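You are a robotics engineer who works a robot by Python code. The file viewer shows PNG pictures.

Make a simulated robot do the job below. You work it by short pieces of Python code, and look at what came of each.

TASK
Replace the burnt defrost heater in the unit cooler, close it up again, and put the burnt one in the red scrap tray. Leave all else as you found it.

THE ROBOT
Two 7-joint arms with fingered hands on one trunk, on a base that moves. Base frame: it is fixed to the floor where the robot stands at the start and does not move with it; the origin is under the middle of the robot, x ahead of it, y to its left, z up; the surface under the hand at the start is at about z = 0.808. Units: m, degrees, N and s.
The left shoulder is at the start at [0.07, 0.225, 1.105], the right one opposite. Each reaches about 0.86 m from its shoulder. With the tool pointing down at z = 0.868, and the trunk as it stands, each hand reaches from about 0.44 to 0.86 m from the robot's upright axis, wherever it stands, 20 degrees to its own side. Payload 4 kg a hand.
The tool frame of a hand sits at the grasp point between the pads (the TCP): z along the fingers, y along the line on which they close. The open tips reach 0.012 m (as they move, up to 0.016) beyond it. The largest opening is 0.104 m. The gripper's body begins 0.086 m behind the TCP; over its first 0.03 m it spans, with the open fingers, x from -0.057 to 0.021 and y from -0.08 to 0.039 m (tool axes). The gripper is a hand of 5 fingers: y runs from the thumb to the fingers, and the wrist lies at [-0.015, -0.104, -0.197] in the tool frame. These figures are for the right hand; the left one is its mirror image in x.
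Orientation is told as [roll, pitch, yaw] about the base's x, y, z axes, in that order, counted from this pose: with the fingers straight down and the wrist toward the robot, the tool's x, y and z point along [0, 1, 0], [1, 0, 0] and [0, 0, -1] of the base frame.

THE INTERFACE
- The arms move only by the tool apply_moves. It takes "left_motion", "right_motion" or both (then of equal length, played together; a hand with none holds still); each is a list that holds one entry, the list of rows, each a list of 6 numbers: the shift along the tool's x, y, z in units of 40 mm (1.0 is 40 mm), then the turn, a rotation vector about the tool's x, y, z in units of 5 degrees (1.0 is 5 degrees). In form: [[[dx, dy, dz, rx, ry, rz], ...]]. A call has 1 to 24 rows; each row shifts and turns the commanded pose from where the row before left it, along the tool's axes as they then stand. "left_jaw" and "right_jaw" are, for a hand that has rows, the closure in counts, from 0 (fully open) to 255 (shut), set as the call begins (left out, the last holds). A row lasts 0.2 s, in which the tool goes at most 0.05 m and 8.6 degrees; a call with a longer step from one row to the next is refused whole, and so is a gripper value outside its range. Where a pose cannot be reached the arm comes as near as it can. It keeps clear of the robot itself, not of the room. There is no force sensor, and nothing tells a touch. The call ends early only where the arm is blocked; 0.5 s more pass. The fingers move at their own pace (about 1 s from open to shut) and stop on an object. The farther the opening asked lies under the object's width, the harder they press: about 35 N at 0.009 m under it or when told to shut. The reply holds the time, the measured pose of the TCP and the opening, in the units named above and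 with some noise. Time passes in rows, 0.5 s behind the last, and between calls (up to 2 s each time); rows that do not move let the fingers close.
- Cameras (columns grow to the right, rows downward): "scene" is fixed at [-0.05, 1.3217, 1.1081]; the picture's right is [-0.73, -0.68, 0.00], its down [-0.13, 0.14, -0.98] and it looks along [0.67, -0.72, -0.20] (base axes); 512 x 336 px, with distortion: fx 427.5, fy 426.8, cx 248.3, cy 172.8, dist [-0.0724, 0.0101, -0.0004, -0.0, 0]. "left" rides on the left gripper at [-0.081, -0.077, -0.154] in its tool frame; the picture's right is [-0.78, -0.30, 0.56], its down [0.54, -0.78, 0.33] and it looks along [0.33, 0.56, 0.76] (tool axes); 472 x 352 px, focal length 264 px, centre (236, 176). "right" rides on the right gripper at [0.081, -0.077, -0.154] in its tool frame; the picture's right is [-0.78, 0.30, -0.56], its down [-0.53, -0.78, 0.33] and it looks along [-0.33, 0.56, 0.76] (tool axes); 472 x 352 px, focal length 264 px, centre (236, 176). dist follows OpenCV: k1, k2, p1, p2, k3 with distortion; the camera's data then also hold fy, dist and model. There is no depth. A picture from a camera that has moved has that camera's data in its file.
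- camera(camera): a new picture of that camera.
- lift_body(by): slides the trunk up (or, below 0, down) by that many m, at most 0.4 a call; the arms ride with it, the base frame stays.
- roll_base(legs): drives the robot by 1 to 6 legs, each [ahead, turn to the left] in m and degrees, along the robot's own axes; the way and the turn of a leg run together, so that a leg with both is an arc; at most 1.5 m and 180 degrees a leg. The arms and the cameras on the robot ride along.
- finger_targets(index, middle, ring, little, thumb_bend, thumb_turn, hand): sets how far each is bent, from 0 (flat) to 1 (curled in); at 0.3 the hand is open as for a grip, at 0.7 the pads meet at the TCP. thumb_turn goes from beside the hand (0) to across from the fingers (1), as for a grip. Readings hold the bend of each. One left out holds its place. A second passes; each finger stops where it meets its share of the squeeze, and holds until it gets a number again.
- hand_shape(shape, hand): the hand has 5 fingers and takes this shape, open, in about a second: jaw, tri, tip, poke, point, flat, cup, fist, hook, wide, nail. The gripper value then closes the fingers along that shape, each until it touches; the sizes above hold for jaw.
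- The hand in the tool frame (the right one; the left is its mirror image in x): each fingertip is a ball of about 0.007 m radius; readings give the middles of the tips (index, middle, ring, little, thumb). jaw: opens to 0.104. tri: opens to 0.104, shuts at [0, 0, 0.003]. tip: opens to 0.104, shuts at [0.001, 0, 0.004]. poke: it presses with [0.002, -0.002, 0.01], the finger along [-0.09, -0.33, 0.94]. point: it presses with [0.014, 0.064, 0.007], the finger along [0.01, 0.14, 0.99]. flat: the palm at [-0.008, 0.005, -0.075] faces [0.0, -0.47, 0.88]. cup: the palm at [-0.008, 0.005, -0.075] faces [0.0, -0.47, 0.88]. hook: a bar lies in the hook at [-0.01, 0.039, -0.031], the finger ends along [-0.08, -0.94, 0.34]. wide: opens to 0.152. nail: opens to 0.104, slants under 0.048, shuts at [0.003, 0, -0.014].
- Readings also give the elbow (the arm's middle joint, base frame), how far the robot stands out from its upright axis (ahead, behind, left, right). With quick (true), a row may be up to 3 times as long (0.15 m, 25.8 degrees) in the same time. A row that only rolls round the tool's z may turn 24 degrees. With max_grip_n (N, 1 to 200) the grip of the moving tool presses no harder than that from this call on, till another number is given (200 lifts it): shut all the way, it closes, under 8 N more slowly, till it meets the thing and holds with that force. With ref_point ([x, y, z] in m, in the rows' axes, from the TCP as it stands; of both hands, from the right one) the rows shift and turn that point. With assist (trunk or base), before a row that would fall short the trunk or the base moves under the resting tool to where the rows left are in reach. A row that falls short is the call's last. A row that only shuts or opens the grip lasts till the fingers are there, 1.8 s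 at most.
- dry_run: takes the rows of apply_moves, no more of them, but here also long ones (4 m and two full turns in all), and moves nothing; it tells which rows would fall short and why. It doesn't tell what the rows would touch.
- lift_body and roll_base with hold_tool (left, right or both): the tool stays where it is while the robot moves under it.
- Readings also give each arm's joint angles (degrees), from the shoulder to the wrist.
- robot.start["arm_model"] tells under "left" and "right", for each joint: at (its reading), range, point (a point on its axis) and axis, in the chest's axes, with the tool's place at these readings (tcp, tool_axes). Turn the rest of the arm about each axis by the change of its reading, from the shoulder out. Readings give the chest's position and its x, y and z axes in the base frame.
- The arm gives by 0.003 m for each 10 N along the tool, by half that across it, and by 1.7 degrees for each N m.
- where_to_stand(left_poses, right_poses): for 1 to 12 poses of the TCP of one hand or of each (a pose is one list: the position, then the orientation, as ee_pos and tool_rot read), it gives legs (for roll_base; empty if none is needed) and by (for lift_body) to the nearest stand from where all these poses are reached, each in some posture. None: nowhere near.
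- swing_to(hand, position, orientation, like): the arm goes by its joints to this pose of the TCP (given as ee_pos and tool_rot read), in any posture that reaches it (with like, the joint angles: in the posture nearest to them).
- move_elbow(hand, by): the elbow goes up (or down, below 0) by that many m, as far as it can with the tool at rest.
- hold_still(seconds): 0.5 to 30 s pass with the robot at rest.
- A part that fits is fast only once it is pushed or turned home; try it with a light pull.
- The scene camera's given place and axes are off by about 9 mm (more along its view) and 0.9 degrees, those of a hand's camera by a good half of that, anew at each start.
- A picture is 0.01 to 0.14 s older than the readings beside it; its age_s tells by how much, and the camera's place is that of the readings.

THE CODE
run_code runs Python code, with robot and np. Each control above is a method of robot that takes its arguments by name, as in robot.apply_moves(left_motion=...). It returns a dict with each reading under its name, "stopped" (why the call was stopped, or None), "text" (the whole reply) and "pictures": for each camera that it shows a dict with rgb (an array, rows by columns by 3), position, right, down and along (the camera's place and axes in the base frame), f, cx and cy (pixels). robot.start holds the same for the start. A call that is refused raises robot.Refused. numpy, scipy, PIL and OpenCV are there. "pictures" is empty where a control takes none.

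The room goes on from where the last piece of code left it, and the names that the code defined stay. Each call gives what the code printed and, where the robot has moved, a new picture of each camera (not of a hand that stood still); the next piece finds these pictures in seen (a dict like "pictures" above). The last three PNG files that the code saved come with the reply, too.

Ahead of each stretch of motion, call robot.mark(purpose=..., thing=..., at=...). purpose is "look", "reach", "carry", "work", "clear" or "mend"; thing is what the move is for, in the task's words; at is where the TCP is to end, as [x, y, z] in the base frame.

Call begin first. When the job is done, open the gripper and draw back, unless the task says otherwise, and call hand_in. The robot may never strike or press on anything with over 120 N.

Request:
begin()

```text
The code runs in /workdir/runs/start0.
t: 0.0
left_ee_pos: [0.3484, 0.4061, 1.0151]
left_tool_rot: [-0.2, 0.0, -0.1]
left_finger_gap: 0.1035
left_shape: jaw
left_bend: [0.3, 0.3, 0.3, 0.3, 0.3, 0.97]
left_fingertips: [[-0.0059, 0.0576, 0.0038], [0.0106, 0.0599, 0.004], [0.0278, 0.0604, 0.0001], [0.0427, 0.0567, -0.0187], [-0.0004, -0.0592, 0.0022]]
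left_joint angles: [-3.5, 64.2, 49.1, 135.1, 79.9, -107.4, 25.2]
left_elbow: [0.074, 0.5307, 0.9756]
right_ee_pos: [0.5562, 0.0244, 1.0419]
right_tool_rot: [0.1, -0.1, 0.0]
right_finger_gap: 0.1036
right_shape: jaw
right_bend: [0.3, 0.3, 0.3, 0.3, 0.3, 0.97]
right_fingertips: [[0.0064, 0.0591, 0.0031], [-0.0111, 0.0587, 0.0034], [-0.0281, 0.059, -0.0008], [-0.0429, 0.0572, -0.02], [0.0, -0.0585, 0.0017]]
right_joint angles: [100.6, 14.1, -79.2, 93.5, -115.4, 95.0, -104.1]
right_elbow: [0.392, -0.2875, 1.1692]
trunk travel left (down, up): [-0.6, 0.34]
robot x, y, heading: [-0.0007, 0.0024, 0.2]
stands out: [0.632, 0.27, 0.603, 0.349]
chest position: [0.001, -0.0001, 1.1051]
chest axes: [[1.0, 0.0, -0.0001], [0.0, 1.0, -0.0002], [0.0001, 0.0002, 1.0]]
at 0 s; pictures: scene, right, left
```

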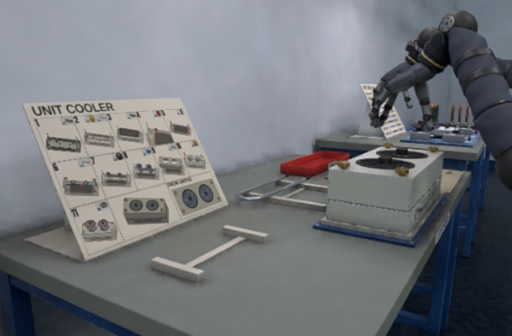

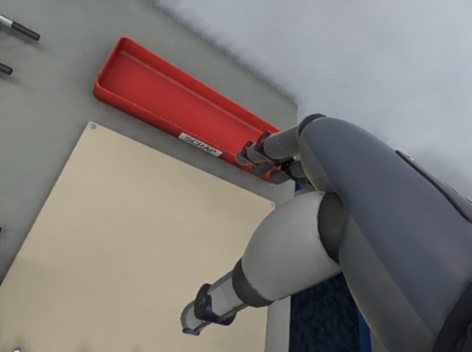

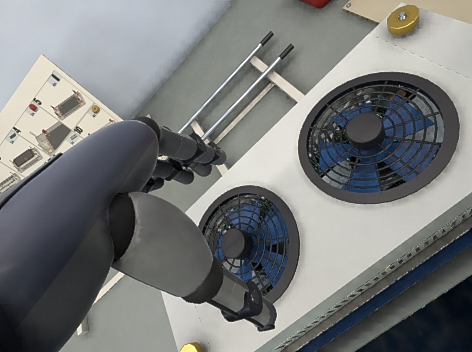

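```python
import numpy as np, cv2, os
from PIL import Image
print(os.getcwd())
S=robot.start
print(S.keys())
for k,p in S['pictures'].items():
    print(k,{a:(b if a!='rgb' else b.shape) for a,b in p.items()})
print(S['arm_model'])
def save(p,name,box=None,s=3):
    im=p['rgb'] if isinstance(p,dict) else p
    if box: im=im[box[1]:box[3],box[0]:box[2]]
    Image.fromarray(cv2.resize(np.ascontiguousarray(im),None,fx=s,fy=s,interpolation=cv2.INTER_CUBIC)).save(name)
P0=S['pictures']
save(P0['scene'],'a.png',(10,80,250,280),5)
save(P0['scene'],'b.png',(220,100,500,280),5)
save(P0['left'],'c.png',None,3)
```

```text
/workdir/runs/start0
dict_keys(['stopped', 'text', 't', 'left_ee_pos', 'left_tool_rot', 'left_finger_gap', 'left_shape', 'left_bend', 'left_fingertips', 'left_joint angles', 'left_elbow', 'right_ee_pos', 'right_tool_rot', 'right_finger_gap', 'right_shape', 'right_bend', 'right_fingertips', 'right_joint angles', 'right_elbow', 'trunk travel left (down, up)', 'robot x, y, heading', 'stands out', 'chest position', 'chest axes', 'pictures', 'arm_model'])
scene {'position': array([-0.05  ,  1.3217,  1.1081]), 'right': array([-0.7341, -0.6791,  0.    ]), 'down': array([-0.1332,  0.144 , -0.9806]), 'along': array([ 0.6659, -0.7198, -0.1961]), 'f': 427.5, 'cx': 248.3, 'cy': 172.8, 'fy': 426.8, 'dist': array([-0.0724,  0.0101, -0.0004, -0.    ,  0.    ]), 'model': 'radial', 'age_s': 0.07, 'rgb': (336, 512, 3)}
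right {'position': array([0.4797, 0.1051, 1.1952]), 'right': array([ 0.2965, -0.7762,  0.5564]), 'down': array([-0.7773, -0.5346, -0.3316]), 'along': array([ 0.5549, -0.3341, -0.7619]), 'f': 264.5, 'cx': 236.0, 'cy': 176.0, 'age_s': 0.025, 'rgb': (352, 472, 3)}
left {'position': array([0.2696, 0.3239, 1.1701]), 'right': array([-0.2962, -0.7765, -0.5561]), 'down': array([-0.7768,  0.5347, -0.3327]), 'along': array([ 0.5558,  0.3334, -0.7616]), 'f': 264.5, 'cx': 236.0, 'cy': 176.0, 'age_s': 0.038, 'rgb': (352, 472, 3)}
{'left': {'at': [-3.49, 64.24, 49.06, 135.06, 79.91, -107.38, 25.18], 'range': [[-66.0, 170.0], [-23.0, 147.0], [-147.0, 147.0], [2.0, 144.0], [-164.0, 164.0], [-115.0, 115.0], [-172.0, 172.0]], 'point': [[0.0698, 0.1548, 0.0001], [0.0698, 0.2248, 0.0001], [0.0672, 0.314, -0.0428], [0.075, 0.5286, -0.1302], [0.1351, 0.5057, -0.052], [0.2426, 0.4202, 0.1079], [0.2756, 0.4201, 0.064]], 'axis': [[0.0, -1.0, -0.0002], [0.9982, 0.0, -0.0607], [0.0264, -0.9007, 0.4337], [0.7183, -0.2847, -0.6349], [-0.5098, 0.4057, -0.7586], [-0.3404, -0.905, -0.2552], [-0.6017, 0.001, 0.7987]], 'slides': [False, False, False, False, False, False, False], 'tcp': [0.347, 0.405, -0.0893], 'tool_axes': [[0.0006, 1.0, -0.0008], [1.0, -0.0006, -0.0001], [-0.0001, -0.0008, -1.0]]}, 'right': {'at': [100.57, 14.07, -79.2, 93.52, -115.39, 95.03, -104.13], 'range': [[-66.0, 170.0], [-23.0, 147.0], [-147.0, 147.0], [2.0, 144.0], [-164.0, 164.0], [-115.0, 115.0], [-172.0, 172.0]], 'point': [[0.0698, -0.1552, 0.0], [0.0698, -0.2252, 0.0], [0.1642, -0.2493, 0.0177], [0.3885, -0.2864, 0.0634], [0.4218, -0.1943, 0.0887], [0.4516, 0.0093, 0.1344], [0.4847, 0.0094, 0.0905]], 'axis': [[0.0, -1.0, -0.0002], [0.1836, 0.0002, -0.983], [0.9535, -0.2432, 0.1781], [-0.2252, -0.1819, 0.9572], [0.1414, 0.9659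, 0.2168], [-0.7744, 0.2444, -0.5836], [0.6019, 0.0003, -0.7985]], 'slides': [False, False, False, False, False, False, False], 'tcp': [0.5561, 0.0244, -0.0628], 'tool_axes': [[0.0, 1.0, 0.0003], [1.0, 0.0, 0.0001], [0.0001, 0.0003, -1.0]]}}
at 0 s; pictures: a.png, b.png, c.png
```

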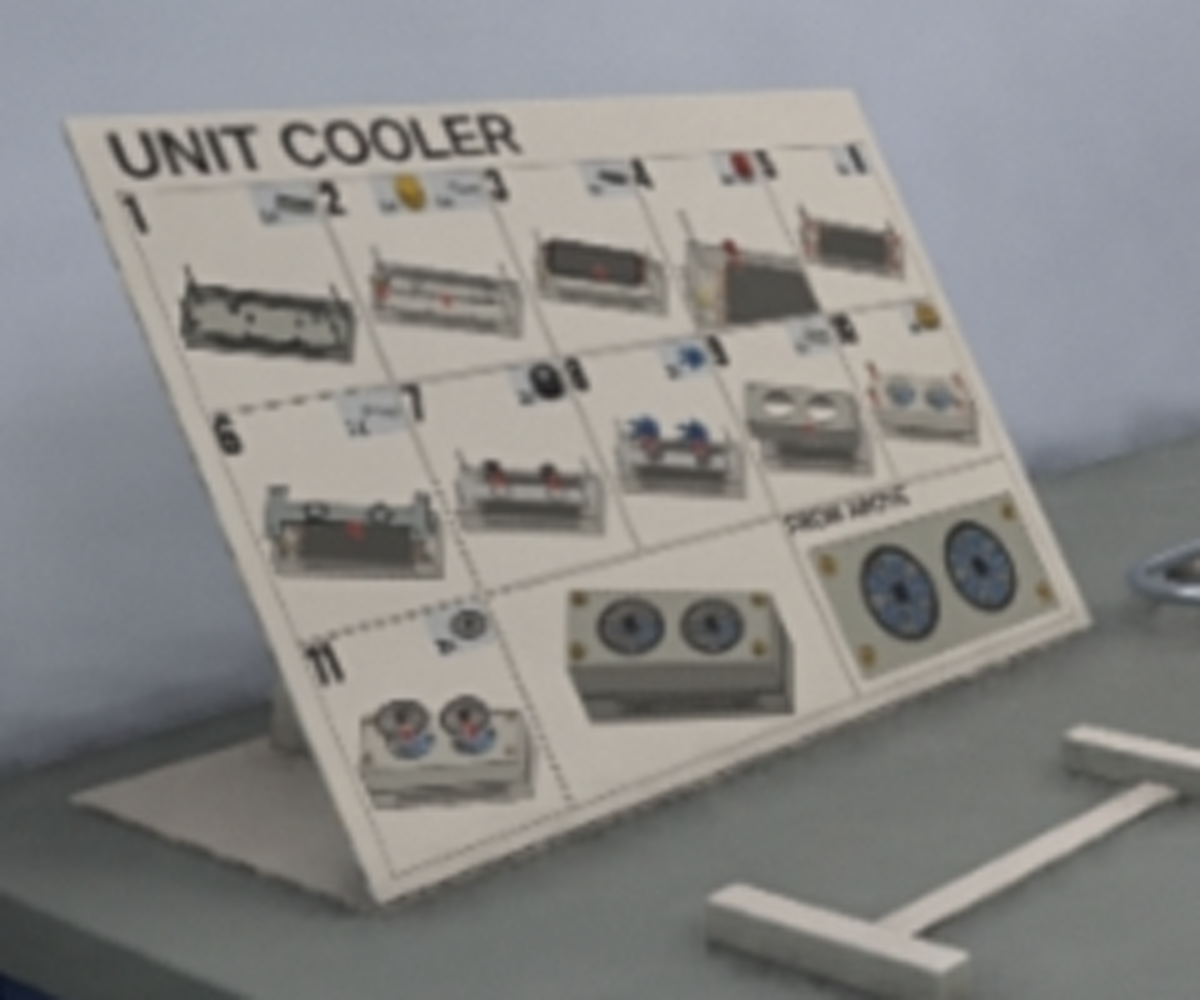

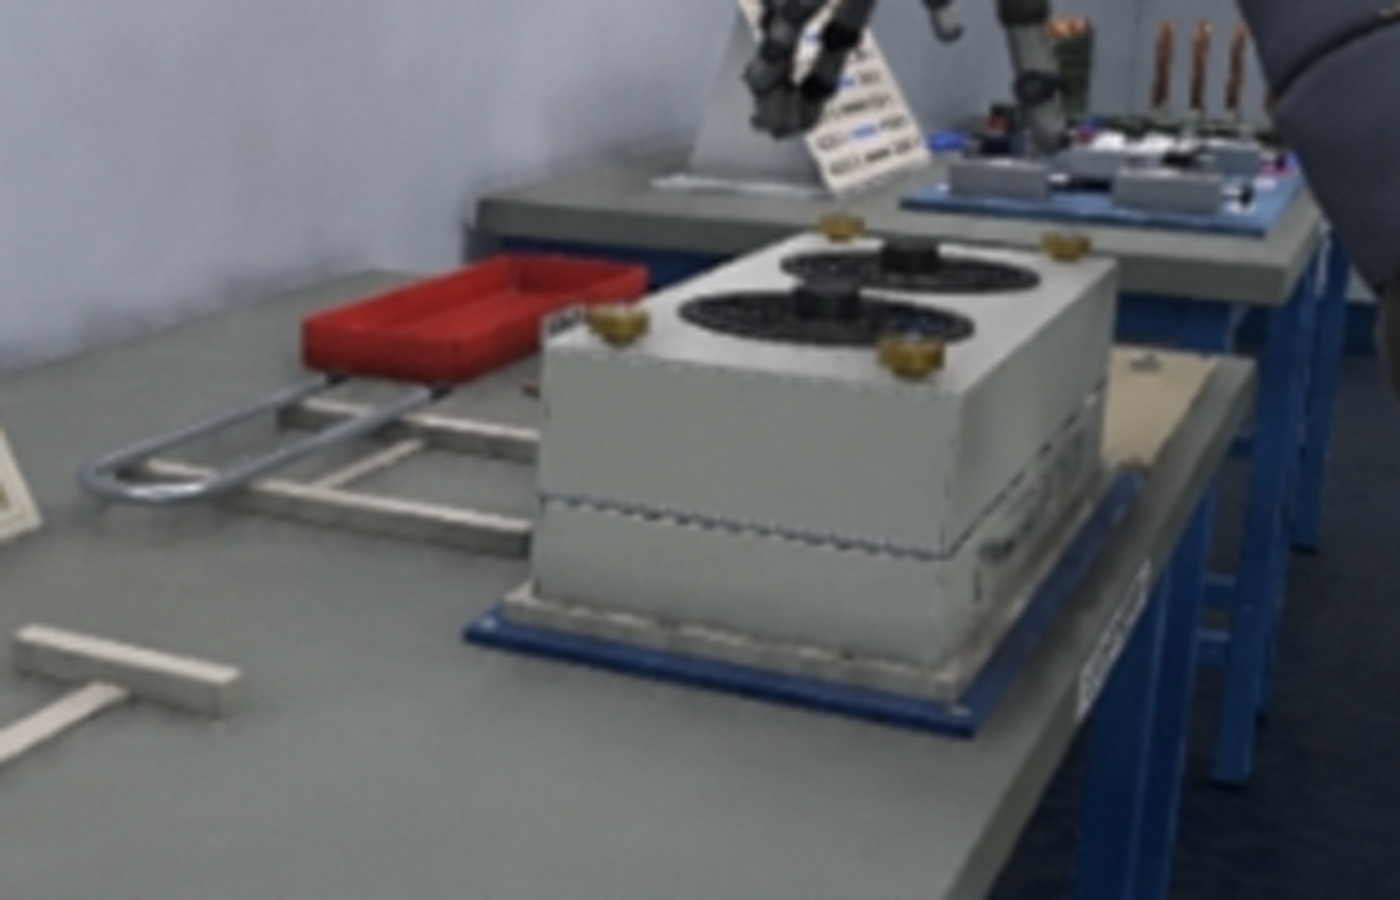

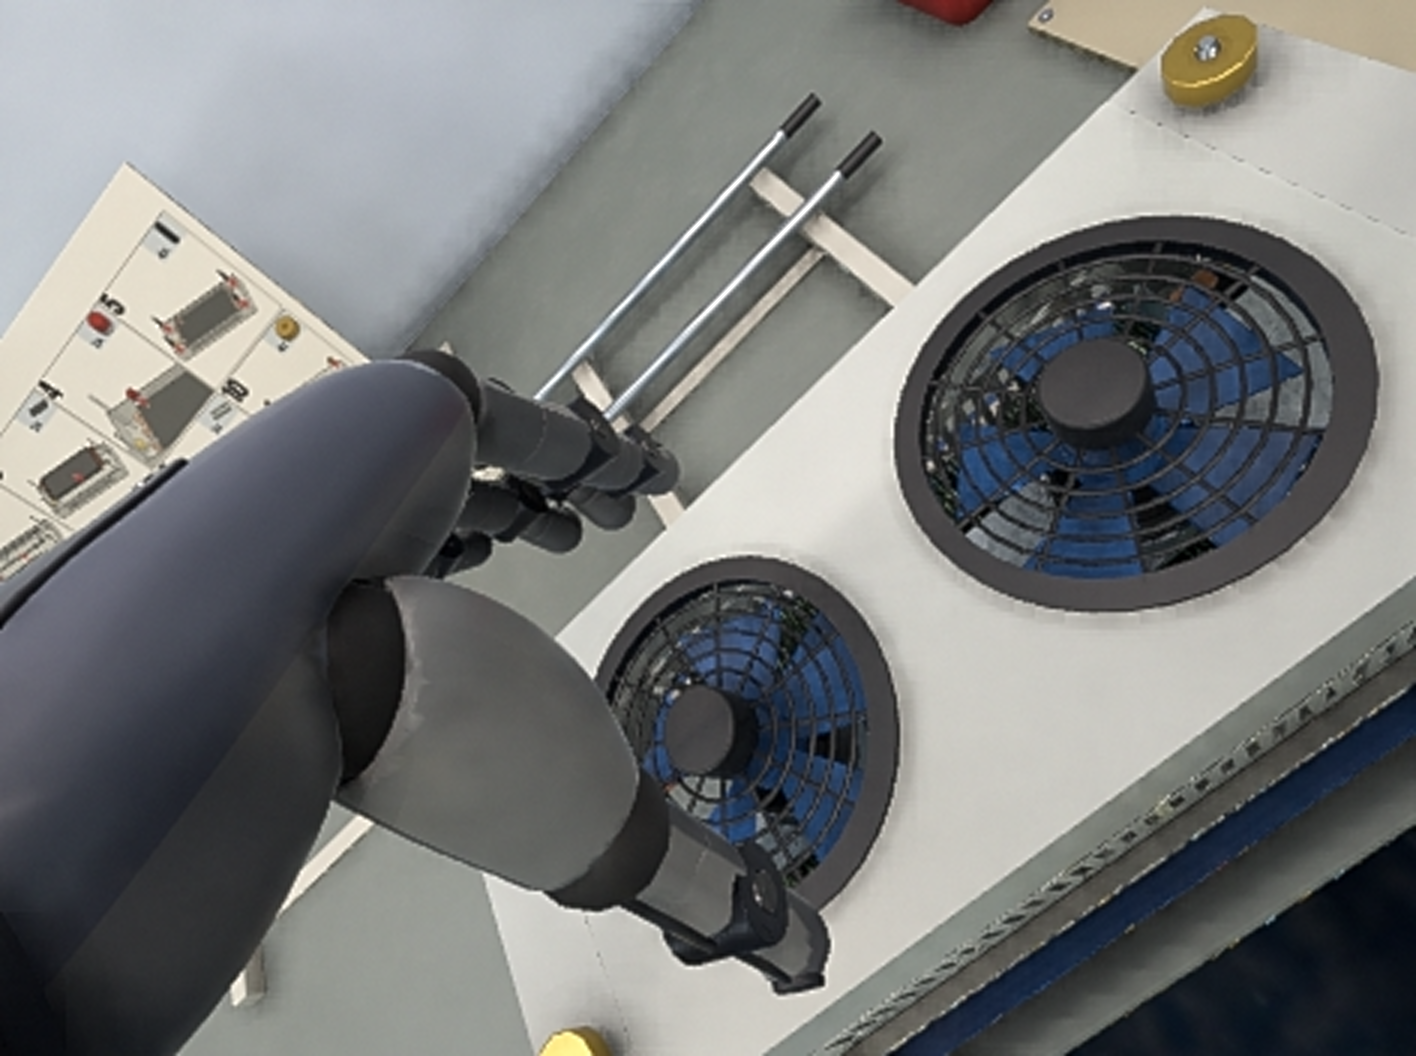

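```python
def avg(cam,n=8):
    ps=[robot.camera(camera=cam)['pictures'][cam] for _ in range(n)]
    p=dict(ps[-1]); p['rgb']=np.clip(np.mean([q['rgb'].astype(float) for q in ps],0)+.5,0,255).astype(np.uint8)
    for k in ['position','right','down','along']:
        p[k]=np.mean([q[k] for q in ps],0)
    return p
r=robot.camera(camera='scene'); print(r['text'])
sc0=avg('scene',12); L0=avg('left',8); R0=avg('right',8)
print(robot.camera(camera='scene')['text'][:200])
def save(p,name,box=None,s=3,sharp=0):
    im=p['rgb'] if isinstance(p,dict) else p
    if box: im=im[box[1]:box[3],box[0]:box[2]]
    im=cv2.resize(np.ascontiguousarray(im),None,fx=s,fy=s,interpolation=cv2.INTER_LANCZOS4)
    if sharp:
        b=cv2.GaussianBlur(im,(0,0),s*0.9); im=cv2.addWeighted(im,1+sharp,b,-sharp,0)
    Image.fromarray(im).save(name)
save(sc0,'a.png',(20,95,200,205),8,1.0)
save(L0,'b.png',(0,45,140,200),8,0)
save(R0,'c.png',None,3)
```

```text
taken
taken
at 0 s; pictures: a.png, b.png, c.png
```

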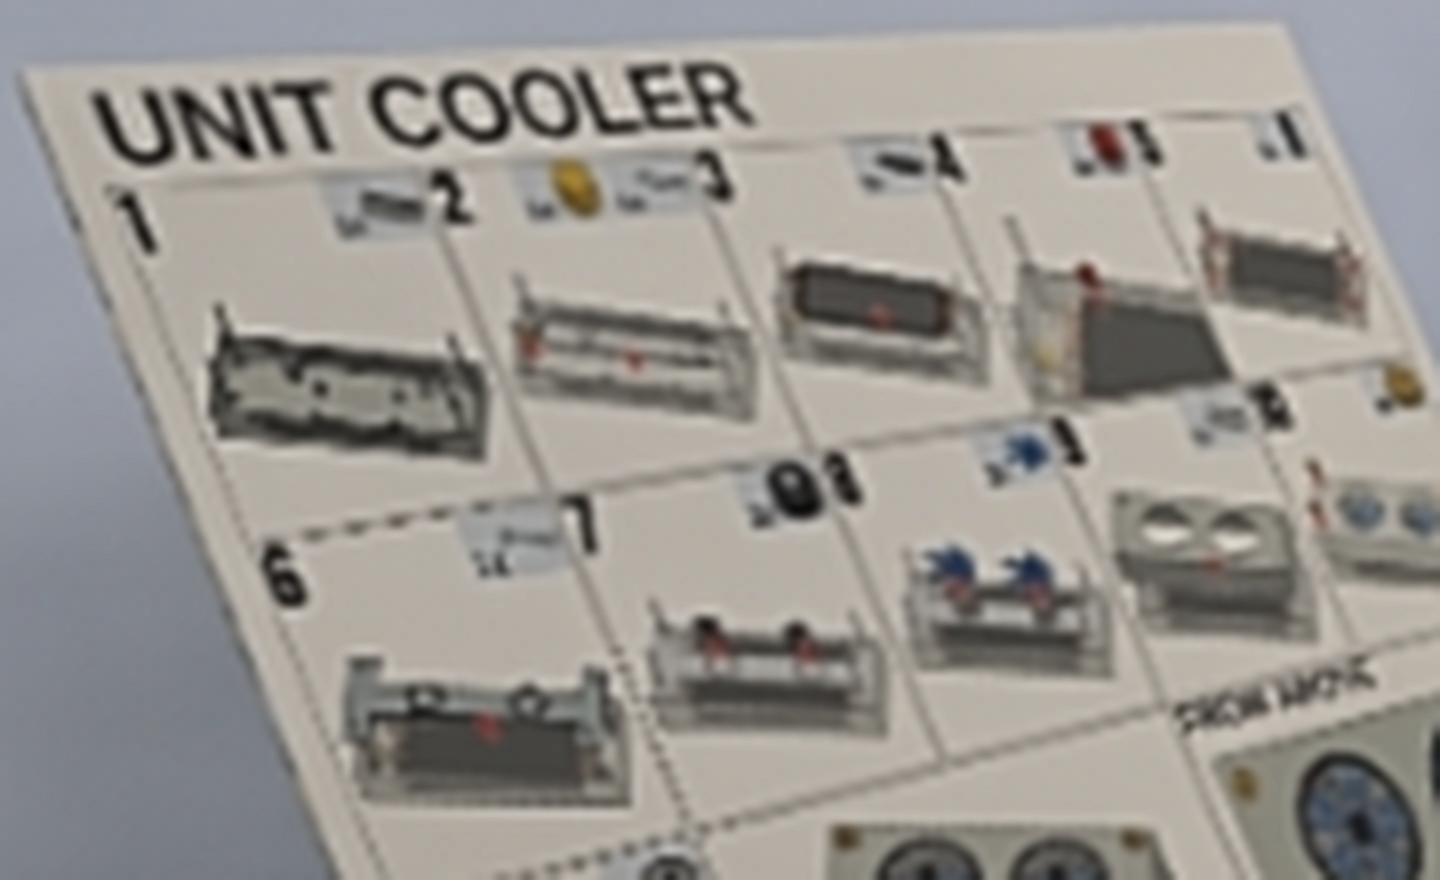

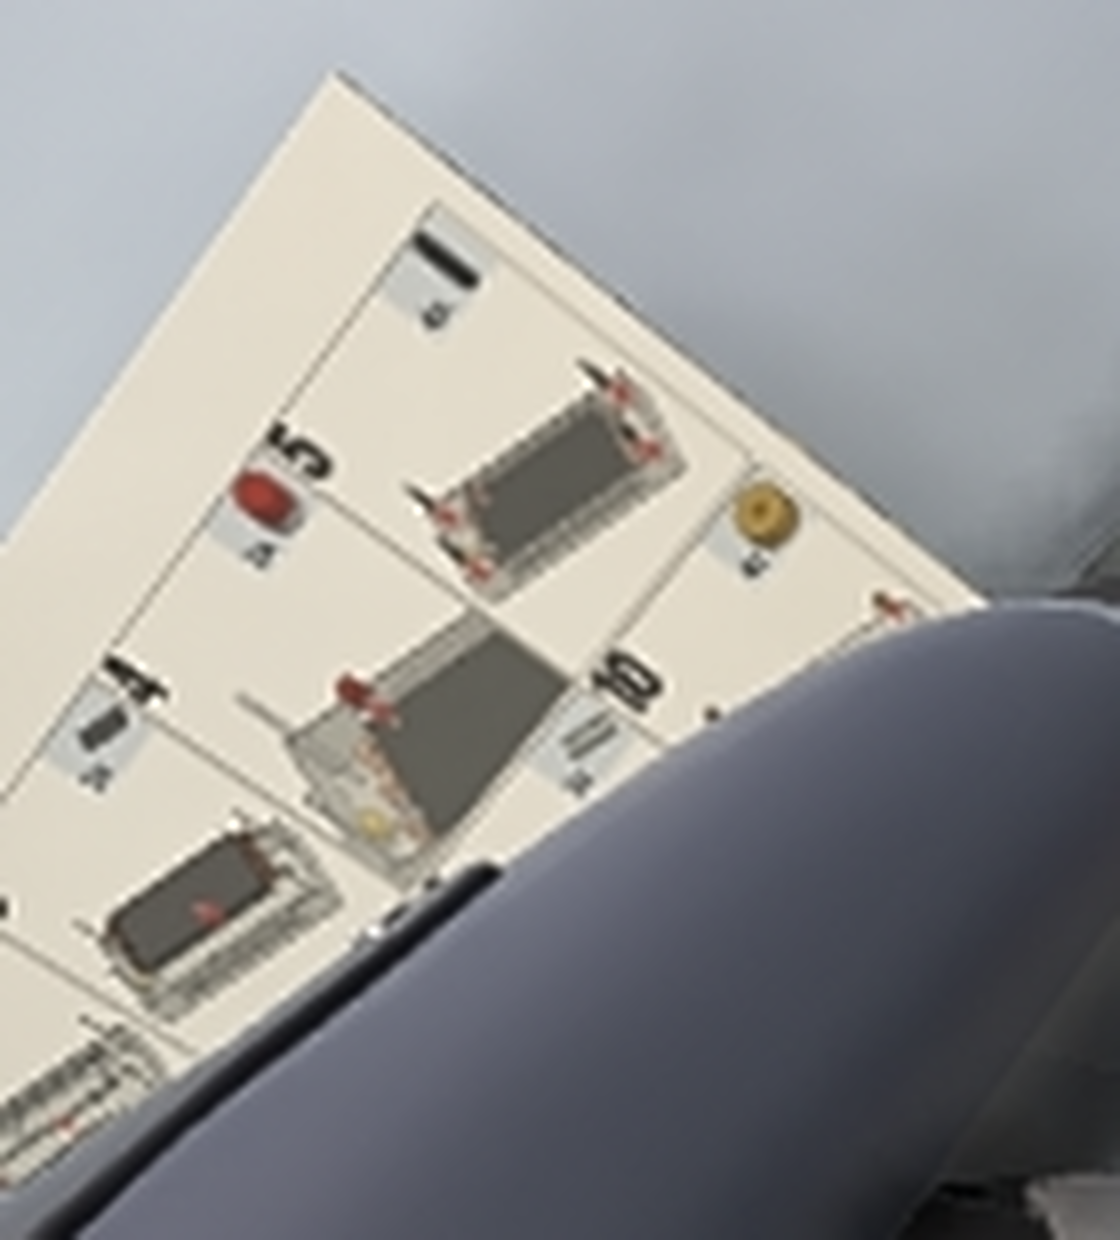

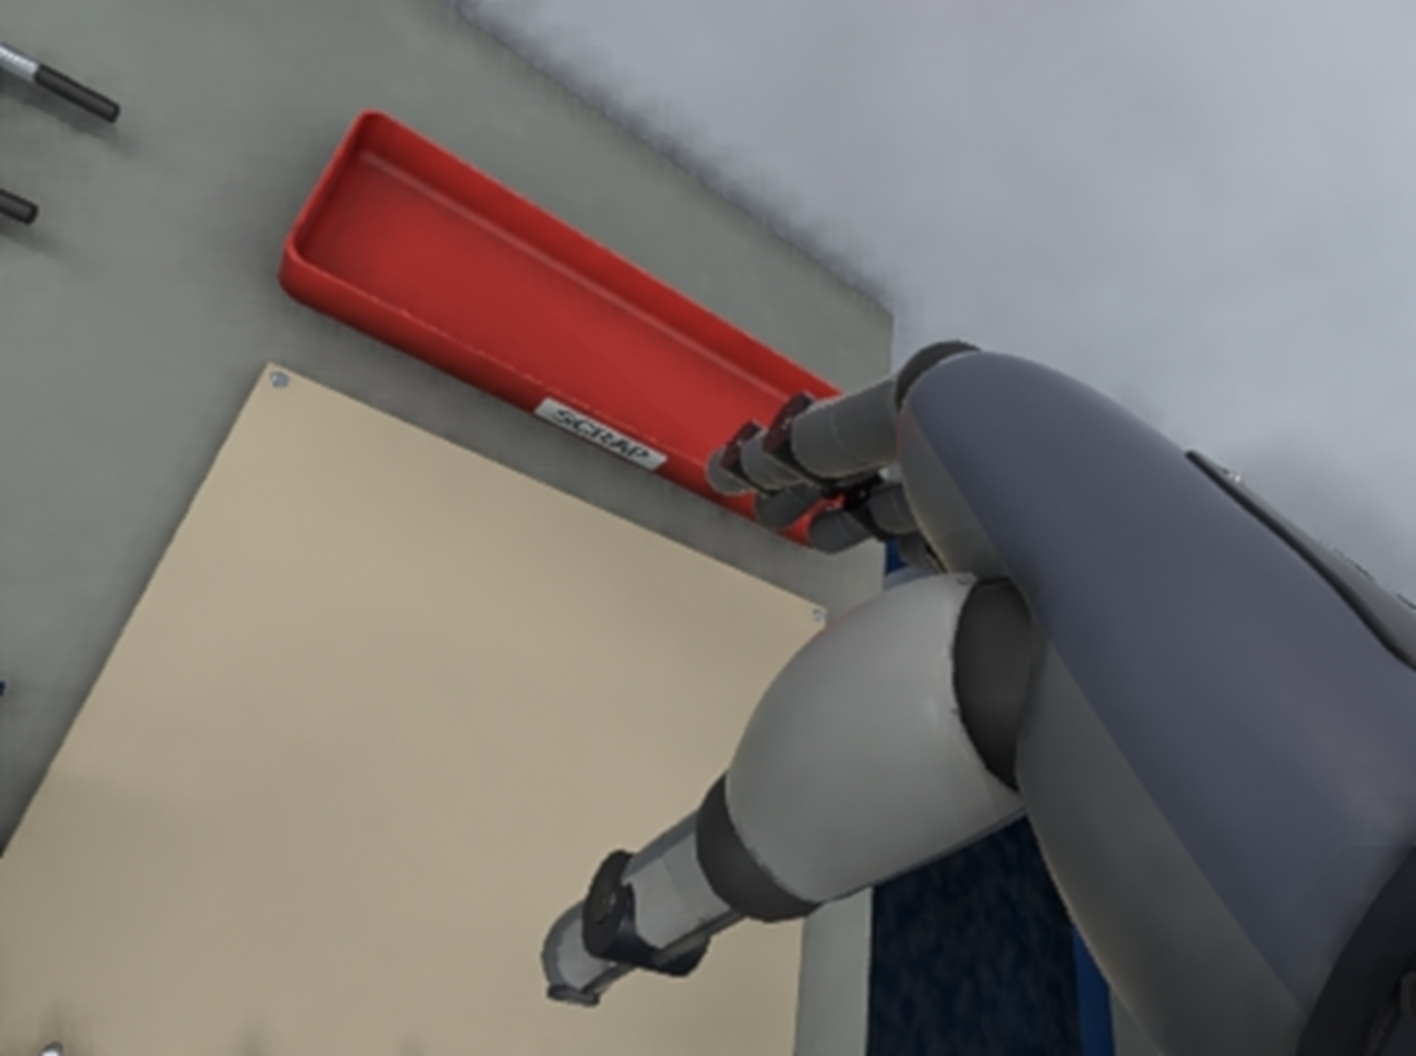

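```python
from scipy.spatial.transform import Rotation as Rot
from scipy.optimize import least_squares
def Kd(p):
    K=np.array([[p['f'],0,p['cx']],[0,p.get('fy',p['f']),p['cy']],[0,0,1.]])
    return K,np.array(p.get('dist',np.zeros(5)),float)
def Rc(p):
    M=np.array([p['right'],p['down'],p['along']],float)
    u,s,v=np.linalg.svd(M); return u@v
def ray(p,uv):
    K,d=Kd(p); n=cv2.undistortPoints(np.array([[uv]],float),K,d)[0,0]
    v=Rc(p).T@np.array([n[0],n[1],1]); return v/np.linalg.norm(v)
def onz(p,uv,z):
    v=ray(p,uv); o=np.array(p['position']); return o+v*(z-o[2])/v[2]
def proj(p,X):
    X=np.atleast_2d(X).astype(float); K,d=Kd(p)
    c=(X-p['position'])@Rc(p).T
    x=c[:,0]/c[:,2]; y=c[:,1]/c[:,2]; r2=x*x+y*y
    k=1+d[0]*r2+d[1]*r2*r2
    xd=x*k+2*d[2]*x*y+d[3]*(r2+2*x*x); yd=y*k+d[2]*(r2+2*y*y)+2*d[3]*x*y
    uv=np.stack([K[0,0]*xd+K[0,2],K[1,1]*yd+K[1,2]],1)
    uv[(c[:,2]<=0)|(r2>2.5)]=-1000
    return uv
def tri(obs):
    A=np.zeros((3,3));b=np.zeros(3)
    for p,uv in obs:
        v=ray(p,uv);M=np.eye(3)-np.outer(v,v);A+=M;b+=M@p['position']
    X=np.linalg.solve(A,b)
    return X,[np.round(proj(p,X)[0]-uv,1) for p,uv in obs]
def ortho(p,z,xr,yr,res=0.001,grid=0.05,name=None):
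    xs=np.arange(xr[1],xr[0],-res); ys=np.arange(yr[1],yr[0],-res)
    Y,X=np.meshgrid(ys,xs)
    uv=proj(p,np.stack([X.ravel(),Y.ravel(),np.full(X.size,z)],1)).astype(np.float32)
    im=cv2.remap(p['rgb'],uv[:,0].reshape(X.shape),uv[:,1].reshape(X.shape),cv2.INTER_CUBIC)
    if grid:
        ov=im.copy()
        for x in np.arange(np.ceil(xr[0]/grid)*grid,xr[1],grid):
            r=int(round((xr[1]-x)/res)); cv2.line(ov,(0,r),(im.shape[1],r),(0,255,0),1); cv2.putText(im,'%.3f'%x,(2,r-2),0,0.4,(255,255,0),1); cv2.putText(ov,'%.3f'%x,(2,r-2),0,0.4,(255,255,0),1)
        for y in np.arange(np.ceil(yr[0]/grid)*grid,yr[1],grid):
            c=int(round((yr[1]-y)/res)); cv2.line(ov,(c,0),(c,im.shape[0]),(0,255,0),1); cv2.putText(im,'%.3f'%y,(c+2,12),0,0.4,(255,255,0),1); cv2.putText(ov,'%.3f'%y,(c+2,12),0,0.4,(255,255,0),1)
        im=cv2.addWeighted(im,0.7,ov,0.3,0)
    if name: Image.fromarray(im).save(name)
    return im
np.set_printoptions(precision=4,suppress=True,linewidth=160)
ortho(sc0,0.808,(0.2,1.1),(-0.5,1.2),0.0012,0.1,'a.png')
ortho(R0,0.808,(0.2,1.1),(-0.5,0.5),0.001,0.1,'b.png')
print('nut far right',tri([(sc0,(220+841/5,100+222/5)),(L0,(1208/3,52/3))]))
print('hub R',tri([(sc0,(220+910/5,100+243/5)),(L0,(1093/3,385/3))]))
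print('hub L',tri([(sc0,(220+828/5,100+286/5)),(L0,(700/3,730/3))]))
ortho(L0,0.93,(0.25,0.65),(0.1,0.7),0.0005,0.05,'c.png')
```

```text
nut far right (array([0.4569, 0.2137, 0.959 ]), [array([-1.4, -1. ]), array([4.3, 3.1])])
hub R (array([0.3835, 0.293 , 0.9619]), [array([-1.4, -0.8]), array([4.2, 3. ])])
hub L (array([0.3566, 0.4413, 0.9604]), [array([-1.2, -0.8]), array([2.4, 2.2])])
at 0 s; pictures: a.png, b.png, c.png
```

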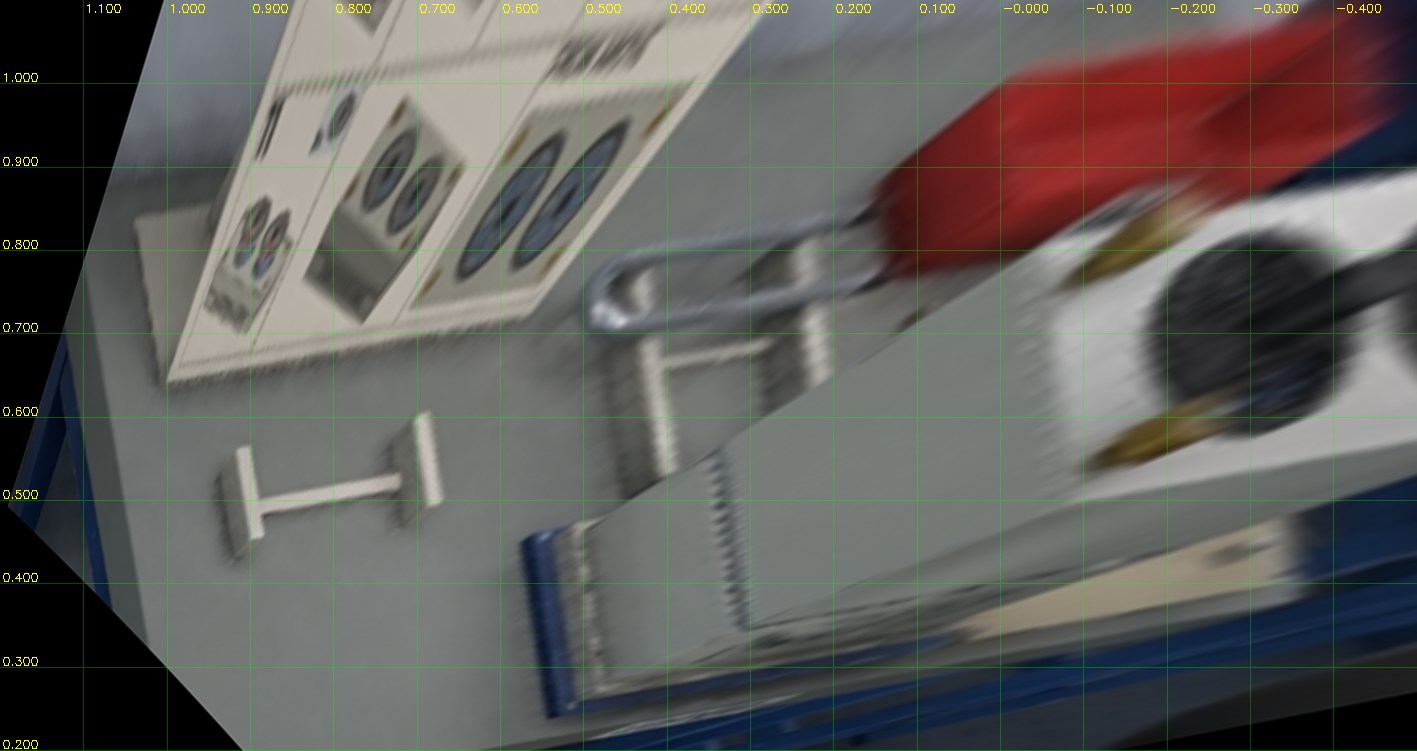

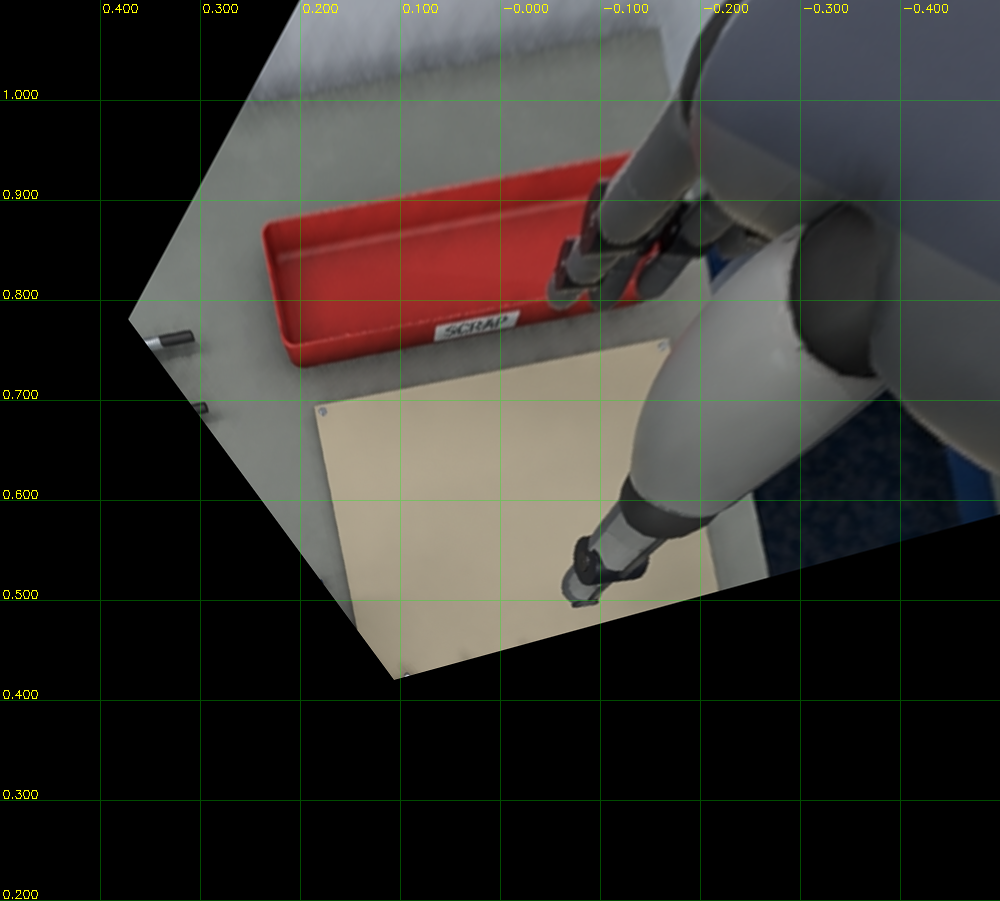

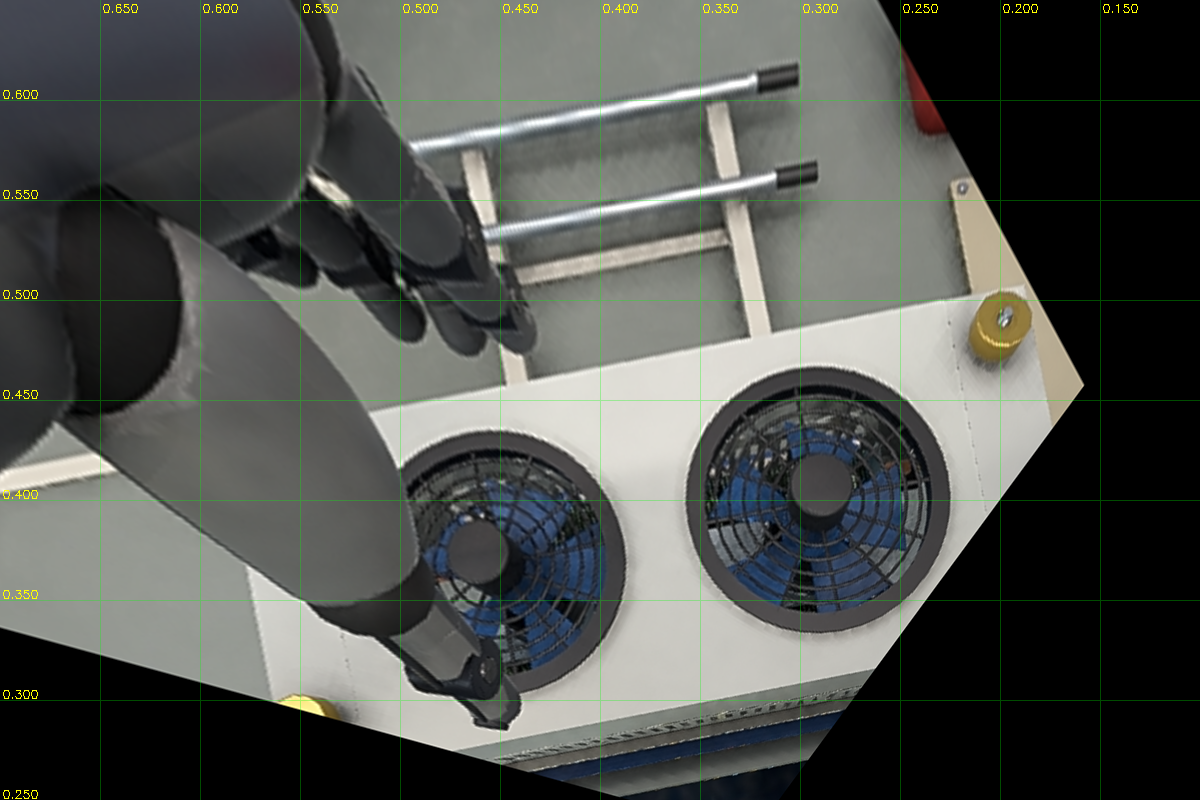

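```python
AM=S['arm_model']
R0T=np.array([[0,1,0],[1,0,0],[0,0,-1.]]).T   # columns = tool axes at rpy 0
def rpy2R(r): return Rot.from_euler('xyz',r,degrees=True).as_matrix()@R0T
def R2rpy(R): return Rot.from_matrix(R@R0T.T).as_euler('xyz',degrees=True)
def rod(a,t):
    K=np.array([[0,-a[2],a[1]],[a[2],0,-a[0]],[-a[1],a[0],0]]); return np.eye(3)+np.sin(t)*K+(1-np.cos(t))*K@K
ARM={}
for h in AM:
    m=AM[h]; ax=np.array(m['axis']); ax/=np.linalg.norm(ax,axis=1)[:,None]
    u,s,v=np.linalg.svd(np.array(m['tool_axes']).T)
    ARM[h]=dict(q0=np.array(m['at']),ax=ax,pt=np.array(m['point']),tcp=np.array(m['tcp']),R=u@v,lim=np.array(m['range']))
def fk(h,q,jac=False):
    m=ARM[h]; R=np.eye(3); t=np.zeros(3); A=[];Pp=[]
    for i in range(7):
        A.append(R@m['ax'][i]); Pp.append(R@m['pt'][i]+t)
        Ri=rod(m['ax'][i],np.radians(q[i]-m['q0'][i])); ti=m['pt'][i]-Ri@m['pt'][i]
        t=R@ti+t; R=R@Ri
    p=R@m['tcp']+t; Rt=R@m['R']
    if jac:
        A=np.array(A);Pp=np.array(Pp)
        return p,Rt,np.vstack([np.cross(A,p-Pp).T,A.T]),Pp
    return p,Rt
def ik(h,p,R,q,it=60,mar=3):
    m=ARM[h]; q=np.array(q,float); lo=m['lim'][:,0]+mar; hi=m['lim'][:,1]-mar; mid=(lo+hi)/2; half=(hi-lo)/2
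    for k in range(it):
        pp,RR,J,_=fk(h,q,True)
        e=np.r_[p-pp,0.25*Rot.from_matrix(R@RR.T).as_rotvec()]; J=J.copy(); J[3:]*=0.25
        if np.linalg.norm(e)<2e-4 and k>2: break
        free=np.ones(7,bool)
        for _ in range(3):
            Jf=J*free; Ji=Jf.T@np.linalg.inv(Jf@Jf.T+1e-4*np.eye(6))
            g=-0.15*((q-mid)/half)**5*free*(k<it-15)
            dq=np.degrees(Ji@e+(np.eye(7)-Ji@Jf)@g)
            bad=((q>=hi)&(dq>0))|((q<=lo)&(dq<0))
            if not (bad&free).any(): break
            free&=~bad
        dq*=min(1,12/max(1e-9,abs(dq).max())); q=np.clip(q+dq,lo,hi)
    pp,RR=fk(h,q); return q,np.linalg.norm(np.r_[p-pp,0.25*Rot.from_matrix(R@RR.T).as_rotvec()])
def yawrange(h,p,step=10,q=None,y0=None):
    y0=(30 if h=='right' else -30) if y0 is None else y0
    seeds=[q] if q is not None else [ARM['right']['q0']*(1 if h=='right' else np.array([1,1,-1,1,-1,-1,-1])),np.array([30,40,-30,90,-90,60,-60.])*(1 if h=='right' else np.array([1,1,-1,1,-1,-1,-1]))]
    for s in seeds:
        qa,e=ik(h,p,rpy2R([0,0,y0]),s,100)
        if e<1e-3: break
    else: return None
    out=[]
    for d in (-1,1):
        y=y0;qq=qa
        while abs(y-y0)<200:
            q2,e=ik(h,p,rpy2R([0,0,y+d*step]),qq,30)
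            if e>1e-3: break
            qq=q2;y+=d*step
        out.append(y)
    return out
import time;t=time.time()
for dz in [-0.15,-0.25,-0.35,-0.45]:
    print('dz',dz,[(x,yawrange('right',np.array([x,-0.17,dz]))) for x in (0.35,0.42,0.5,0.58,0.66,0.75)])
print(time.time()-t)
TH=np.radians(10.6)
def toB(p,TH=TH): p=np.array(p,float); return np.array([p[0]*np.cos(TH)+p[1]*np.sin(TH),-p[0]*np.sin(TH)+p[1]*np.cos(TH),p[2]])
for n,uv in dict(nutFR=(1208/3,52/3),hubR=(1093/3,385/3),hubL=(700/3,730/3)).items(): print(n,toB(onz(L0,uv,0.955)))
for n,uv in dict(b1=(268/3,362/3),b2=(828/3,607/3),b3=(0,857/3),t1=(290/3,295/3),peg=(52/3,1050/3)).items(): print(n,toB(onz(R0,uv,0.81)))
```

```text
dz -0.15 [(0.35, None), (0.42, [-170, 50]), (0.5, [-170, 40]), (0.58, [-150, 40]), (0.66, [-110, 30]), (0.75, None)]
dz -0.25 [(0.35, None), (0.42, [-170, 50]), (0.5, [-170, 40]), (0.58, [-170, 40]), (0.66, [-110, 30]), (0.75, None)]
dz -0.35 [(0.35, None), (0.42, [-170, 60]), (0.5, [-170, 50]), (0.58, [-170, 40]), (0.66, [-100, 30]), (0.75, None)]
dz -0.45 [(0.35, [30, 70]), (0.42, [30, 60]), (0.5, [-170, 50]), (0.58, [-130, 40]), (0.66, [-80, 30]), (0.75, None)]
1.773679494857788
nutFR [0.4974 0.1221 0.955 ]
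hubR [0.439  0.2159 0.955 ]
hubL [0.4378 0.3718 0.955 ]
b1 [0.7148 0.0546 0.81  ]
b2 [ 0.7188 -0.3059  0.81  ]
b3 [0.4891 0.0538 0.81  ]
t1 [0.7559 0.0603 0.81  ]
peg [0.4357 0.0134 0.81  ]
at 0 s; pictures: none, as the robot has not moved
```

```python
PICS={'L0':L0,'R0':R0,'sc0':sc0}
def show(r,keys=None):
    print('stopped:',r['stopped'],'t',r.get('t'))
    for h in ('left','right'):
        if h+'_ee_pos' in r: print(h,np.array(r[h+'_ee_pos']),r[h+'_tool_rot'],'gap',r[h+'_finger_gap'],'bend',r[h+'_bend'],'q',r[h+'_joint angles'])
    print('base',r.get('robot x, y, heading'),'chest',r.get('chest position'))
robot.mark(purpose='reach',thing='thumb nuts of the unit cooler',at=[0.348,0.406,1.155])
r=robot.lift_body(by=0.14); show(r); print(r['text'])
PICS['L1']=avg('left',6); PICS['R1']=avg('right',6); PICS['sc1']=avg('scene',4)
save(PICS['L1'],'a.png');save(PICS['R1'],'b.png')
ps=np.array([robot.camera(camera='left')['pictures']['left']['position'] for _ in range(6)]);print(ps)
```

```text
stopped: None t 2.2
left [0.3468 0.4055 1.1553] [-0.2, 0.0, -0.2] gap 0.1035 bend [0.3, 0.3, 0.3, 0.3, 0.3, 0.97] q [-3.3, 64.2, 49.0, 135.0, 79.9, -107.5, 25.1]
right [0.5562 0.0259 1.1813] [0.1, -0.1, 0.0] gap 0.1036 bend [0.3, 0.3, 0.3, 0.3, 0.3, 0.97] q [100.5, 14.0, -79.1, 93.5, -115.5, 95.1, -104.1]
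base [-0.0007, 0.0024, 0.2] chest [0.0013, -0.0001, 1.2445]
t: 2.2
left_ee_pos: [0.3468, 0.4055, 1.1553]
left_tool_rot: [-0.2, 0.0, -0.2]
left_finger_gap: 0.1035
left_shape: jaw
left_bend: [0.3, 0.3, 0.3, 0.3, 0.3, 0.97]
left_fingertips: [[-0.0059, 0.0576, 0.0038], [0.0106, 0.0599, 0.004], [0.0278, 0.0604, 0.0001], [0.0427, 0.0567, -0.0187], [-0.0004, -0.0592, 0.0022]]
left_joint angles: [-3.3, 64.2, 49.0, 135.0, 79.9, -107.5, 25.1]
left_elbow: [0.0767, 0.5282, 1.1119]
right_ee_pos: [0.5562, 0.0259, 1.1813]
right_tool_rot: [0.1, -0.1, 0.0]
right_finger_gap: 0.1036
right_shape: jaw
right_bend: [0.3, 0.3, 0.3, 0.3, 0.3, 0.97]
right_fingertips: [[0.0064, 0.0591, 0.0031], [-0.0111, 0.0587, 0.0034], [-0.0281, 0.059, -0.0008], [-0.0429, 0.0572, -0.02], [0.0, -0.0585, 0.0017]]
right_joint angles: [100.5, 14.0, -79.1, 93.5, -115.5, 95.1, -104.1]
right_elbow: [0.3905, -0.2862, 1.306]
trunk travel left (down, up): [-0.74, 0.2]
robot x, y, heading: [-0.0007, 0.0024, 0.2]
stands out: [0.633, 0.27, 0.603, 0.349]
chest position: [0.0013, -0.0001, 1.2445]
chest axes: [[1.0, 0.0, -0.0004], [0.0, 1.0, -0.0003], [0.0004, 0.0003, 1.0]]
[[0.2707 0.3243 1.3097]
 [0.2707 0.3243 1.3097]
 [0.2707 0.3243 1.3097]
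 [0.2707 0.3243 1.3097]
 [0.2707 0.3243 1.3097]
 [0.2707 0.3243 1.3097]]
at 2 s; pictures: scene, right, left, a.png, b.png
```

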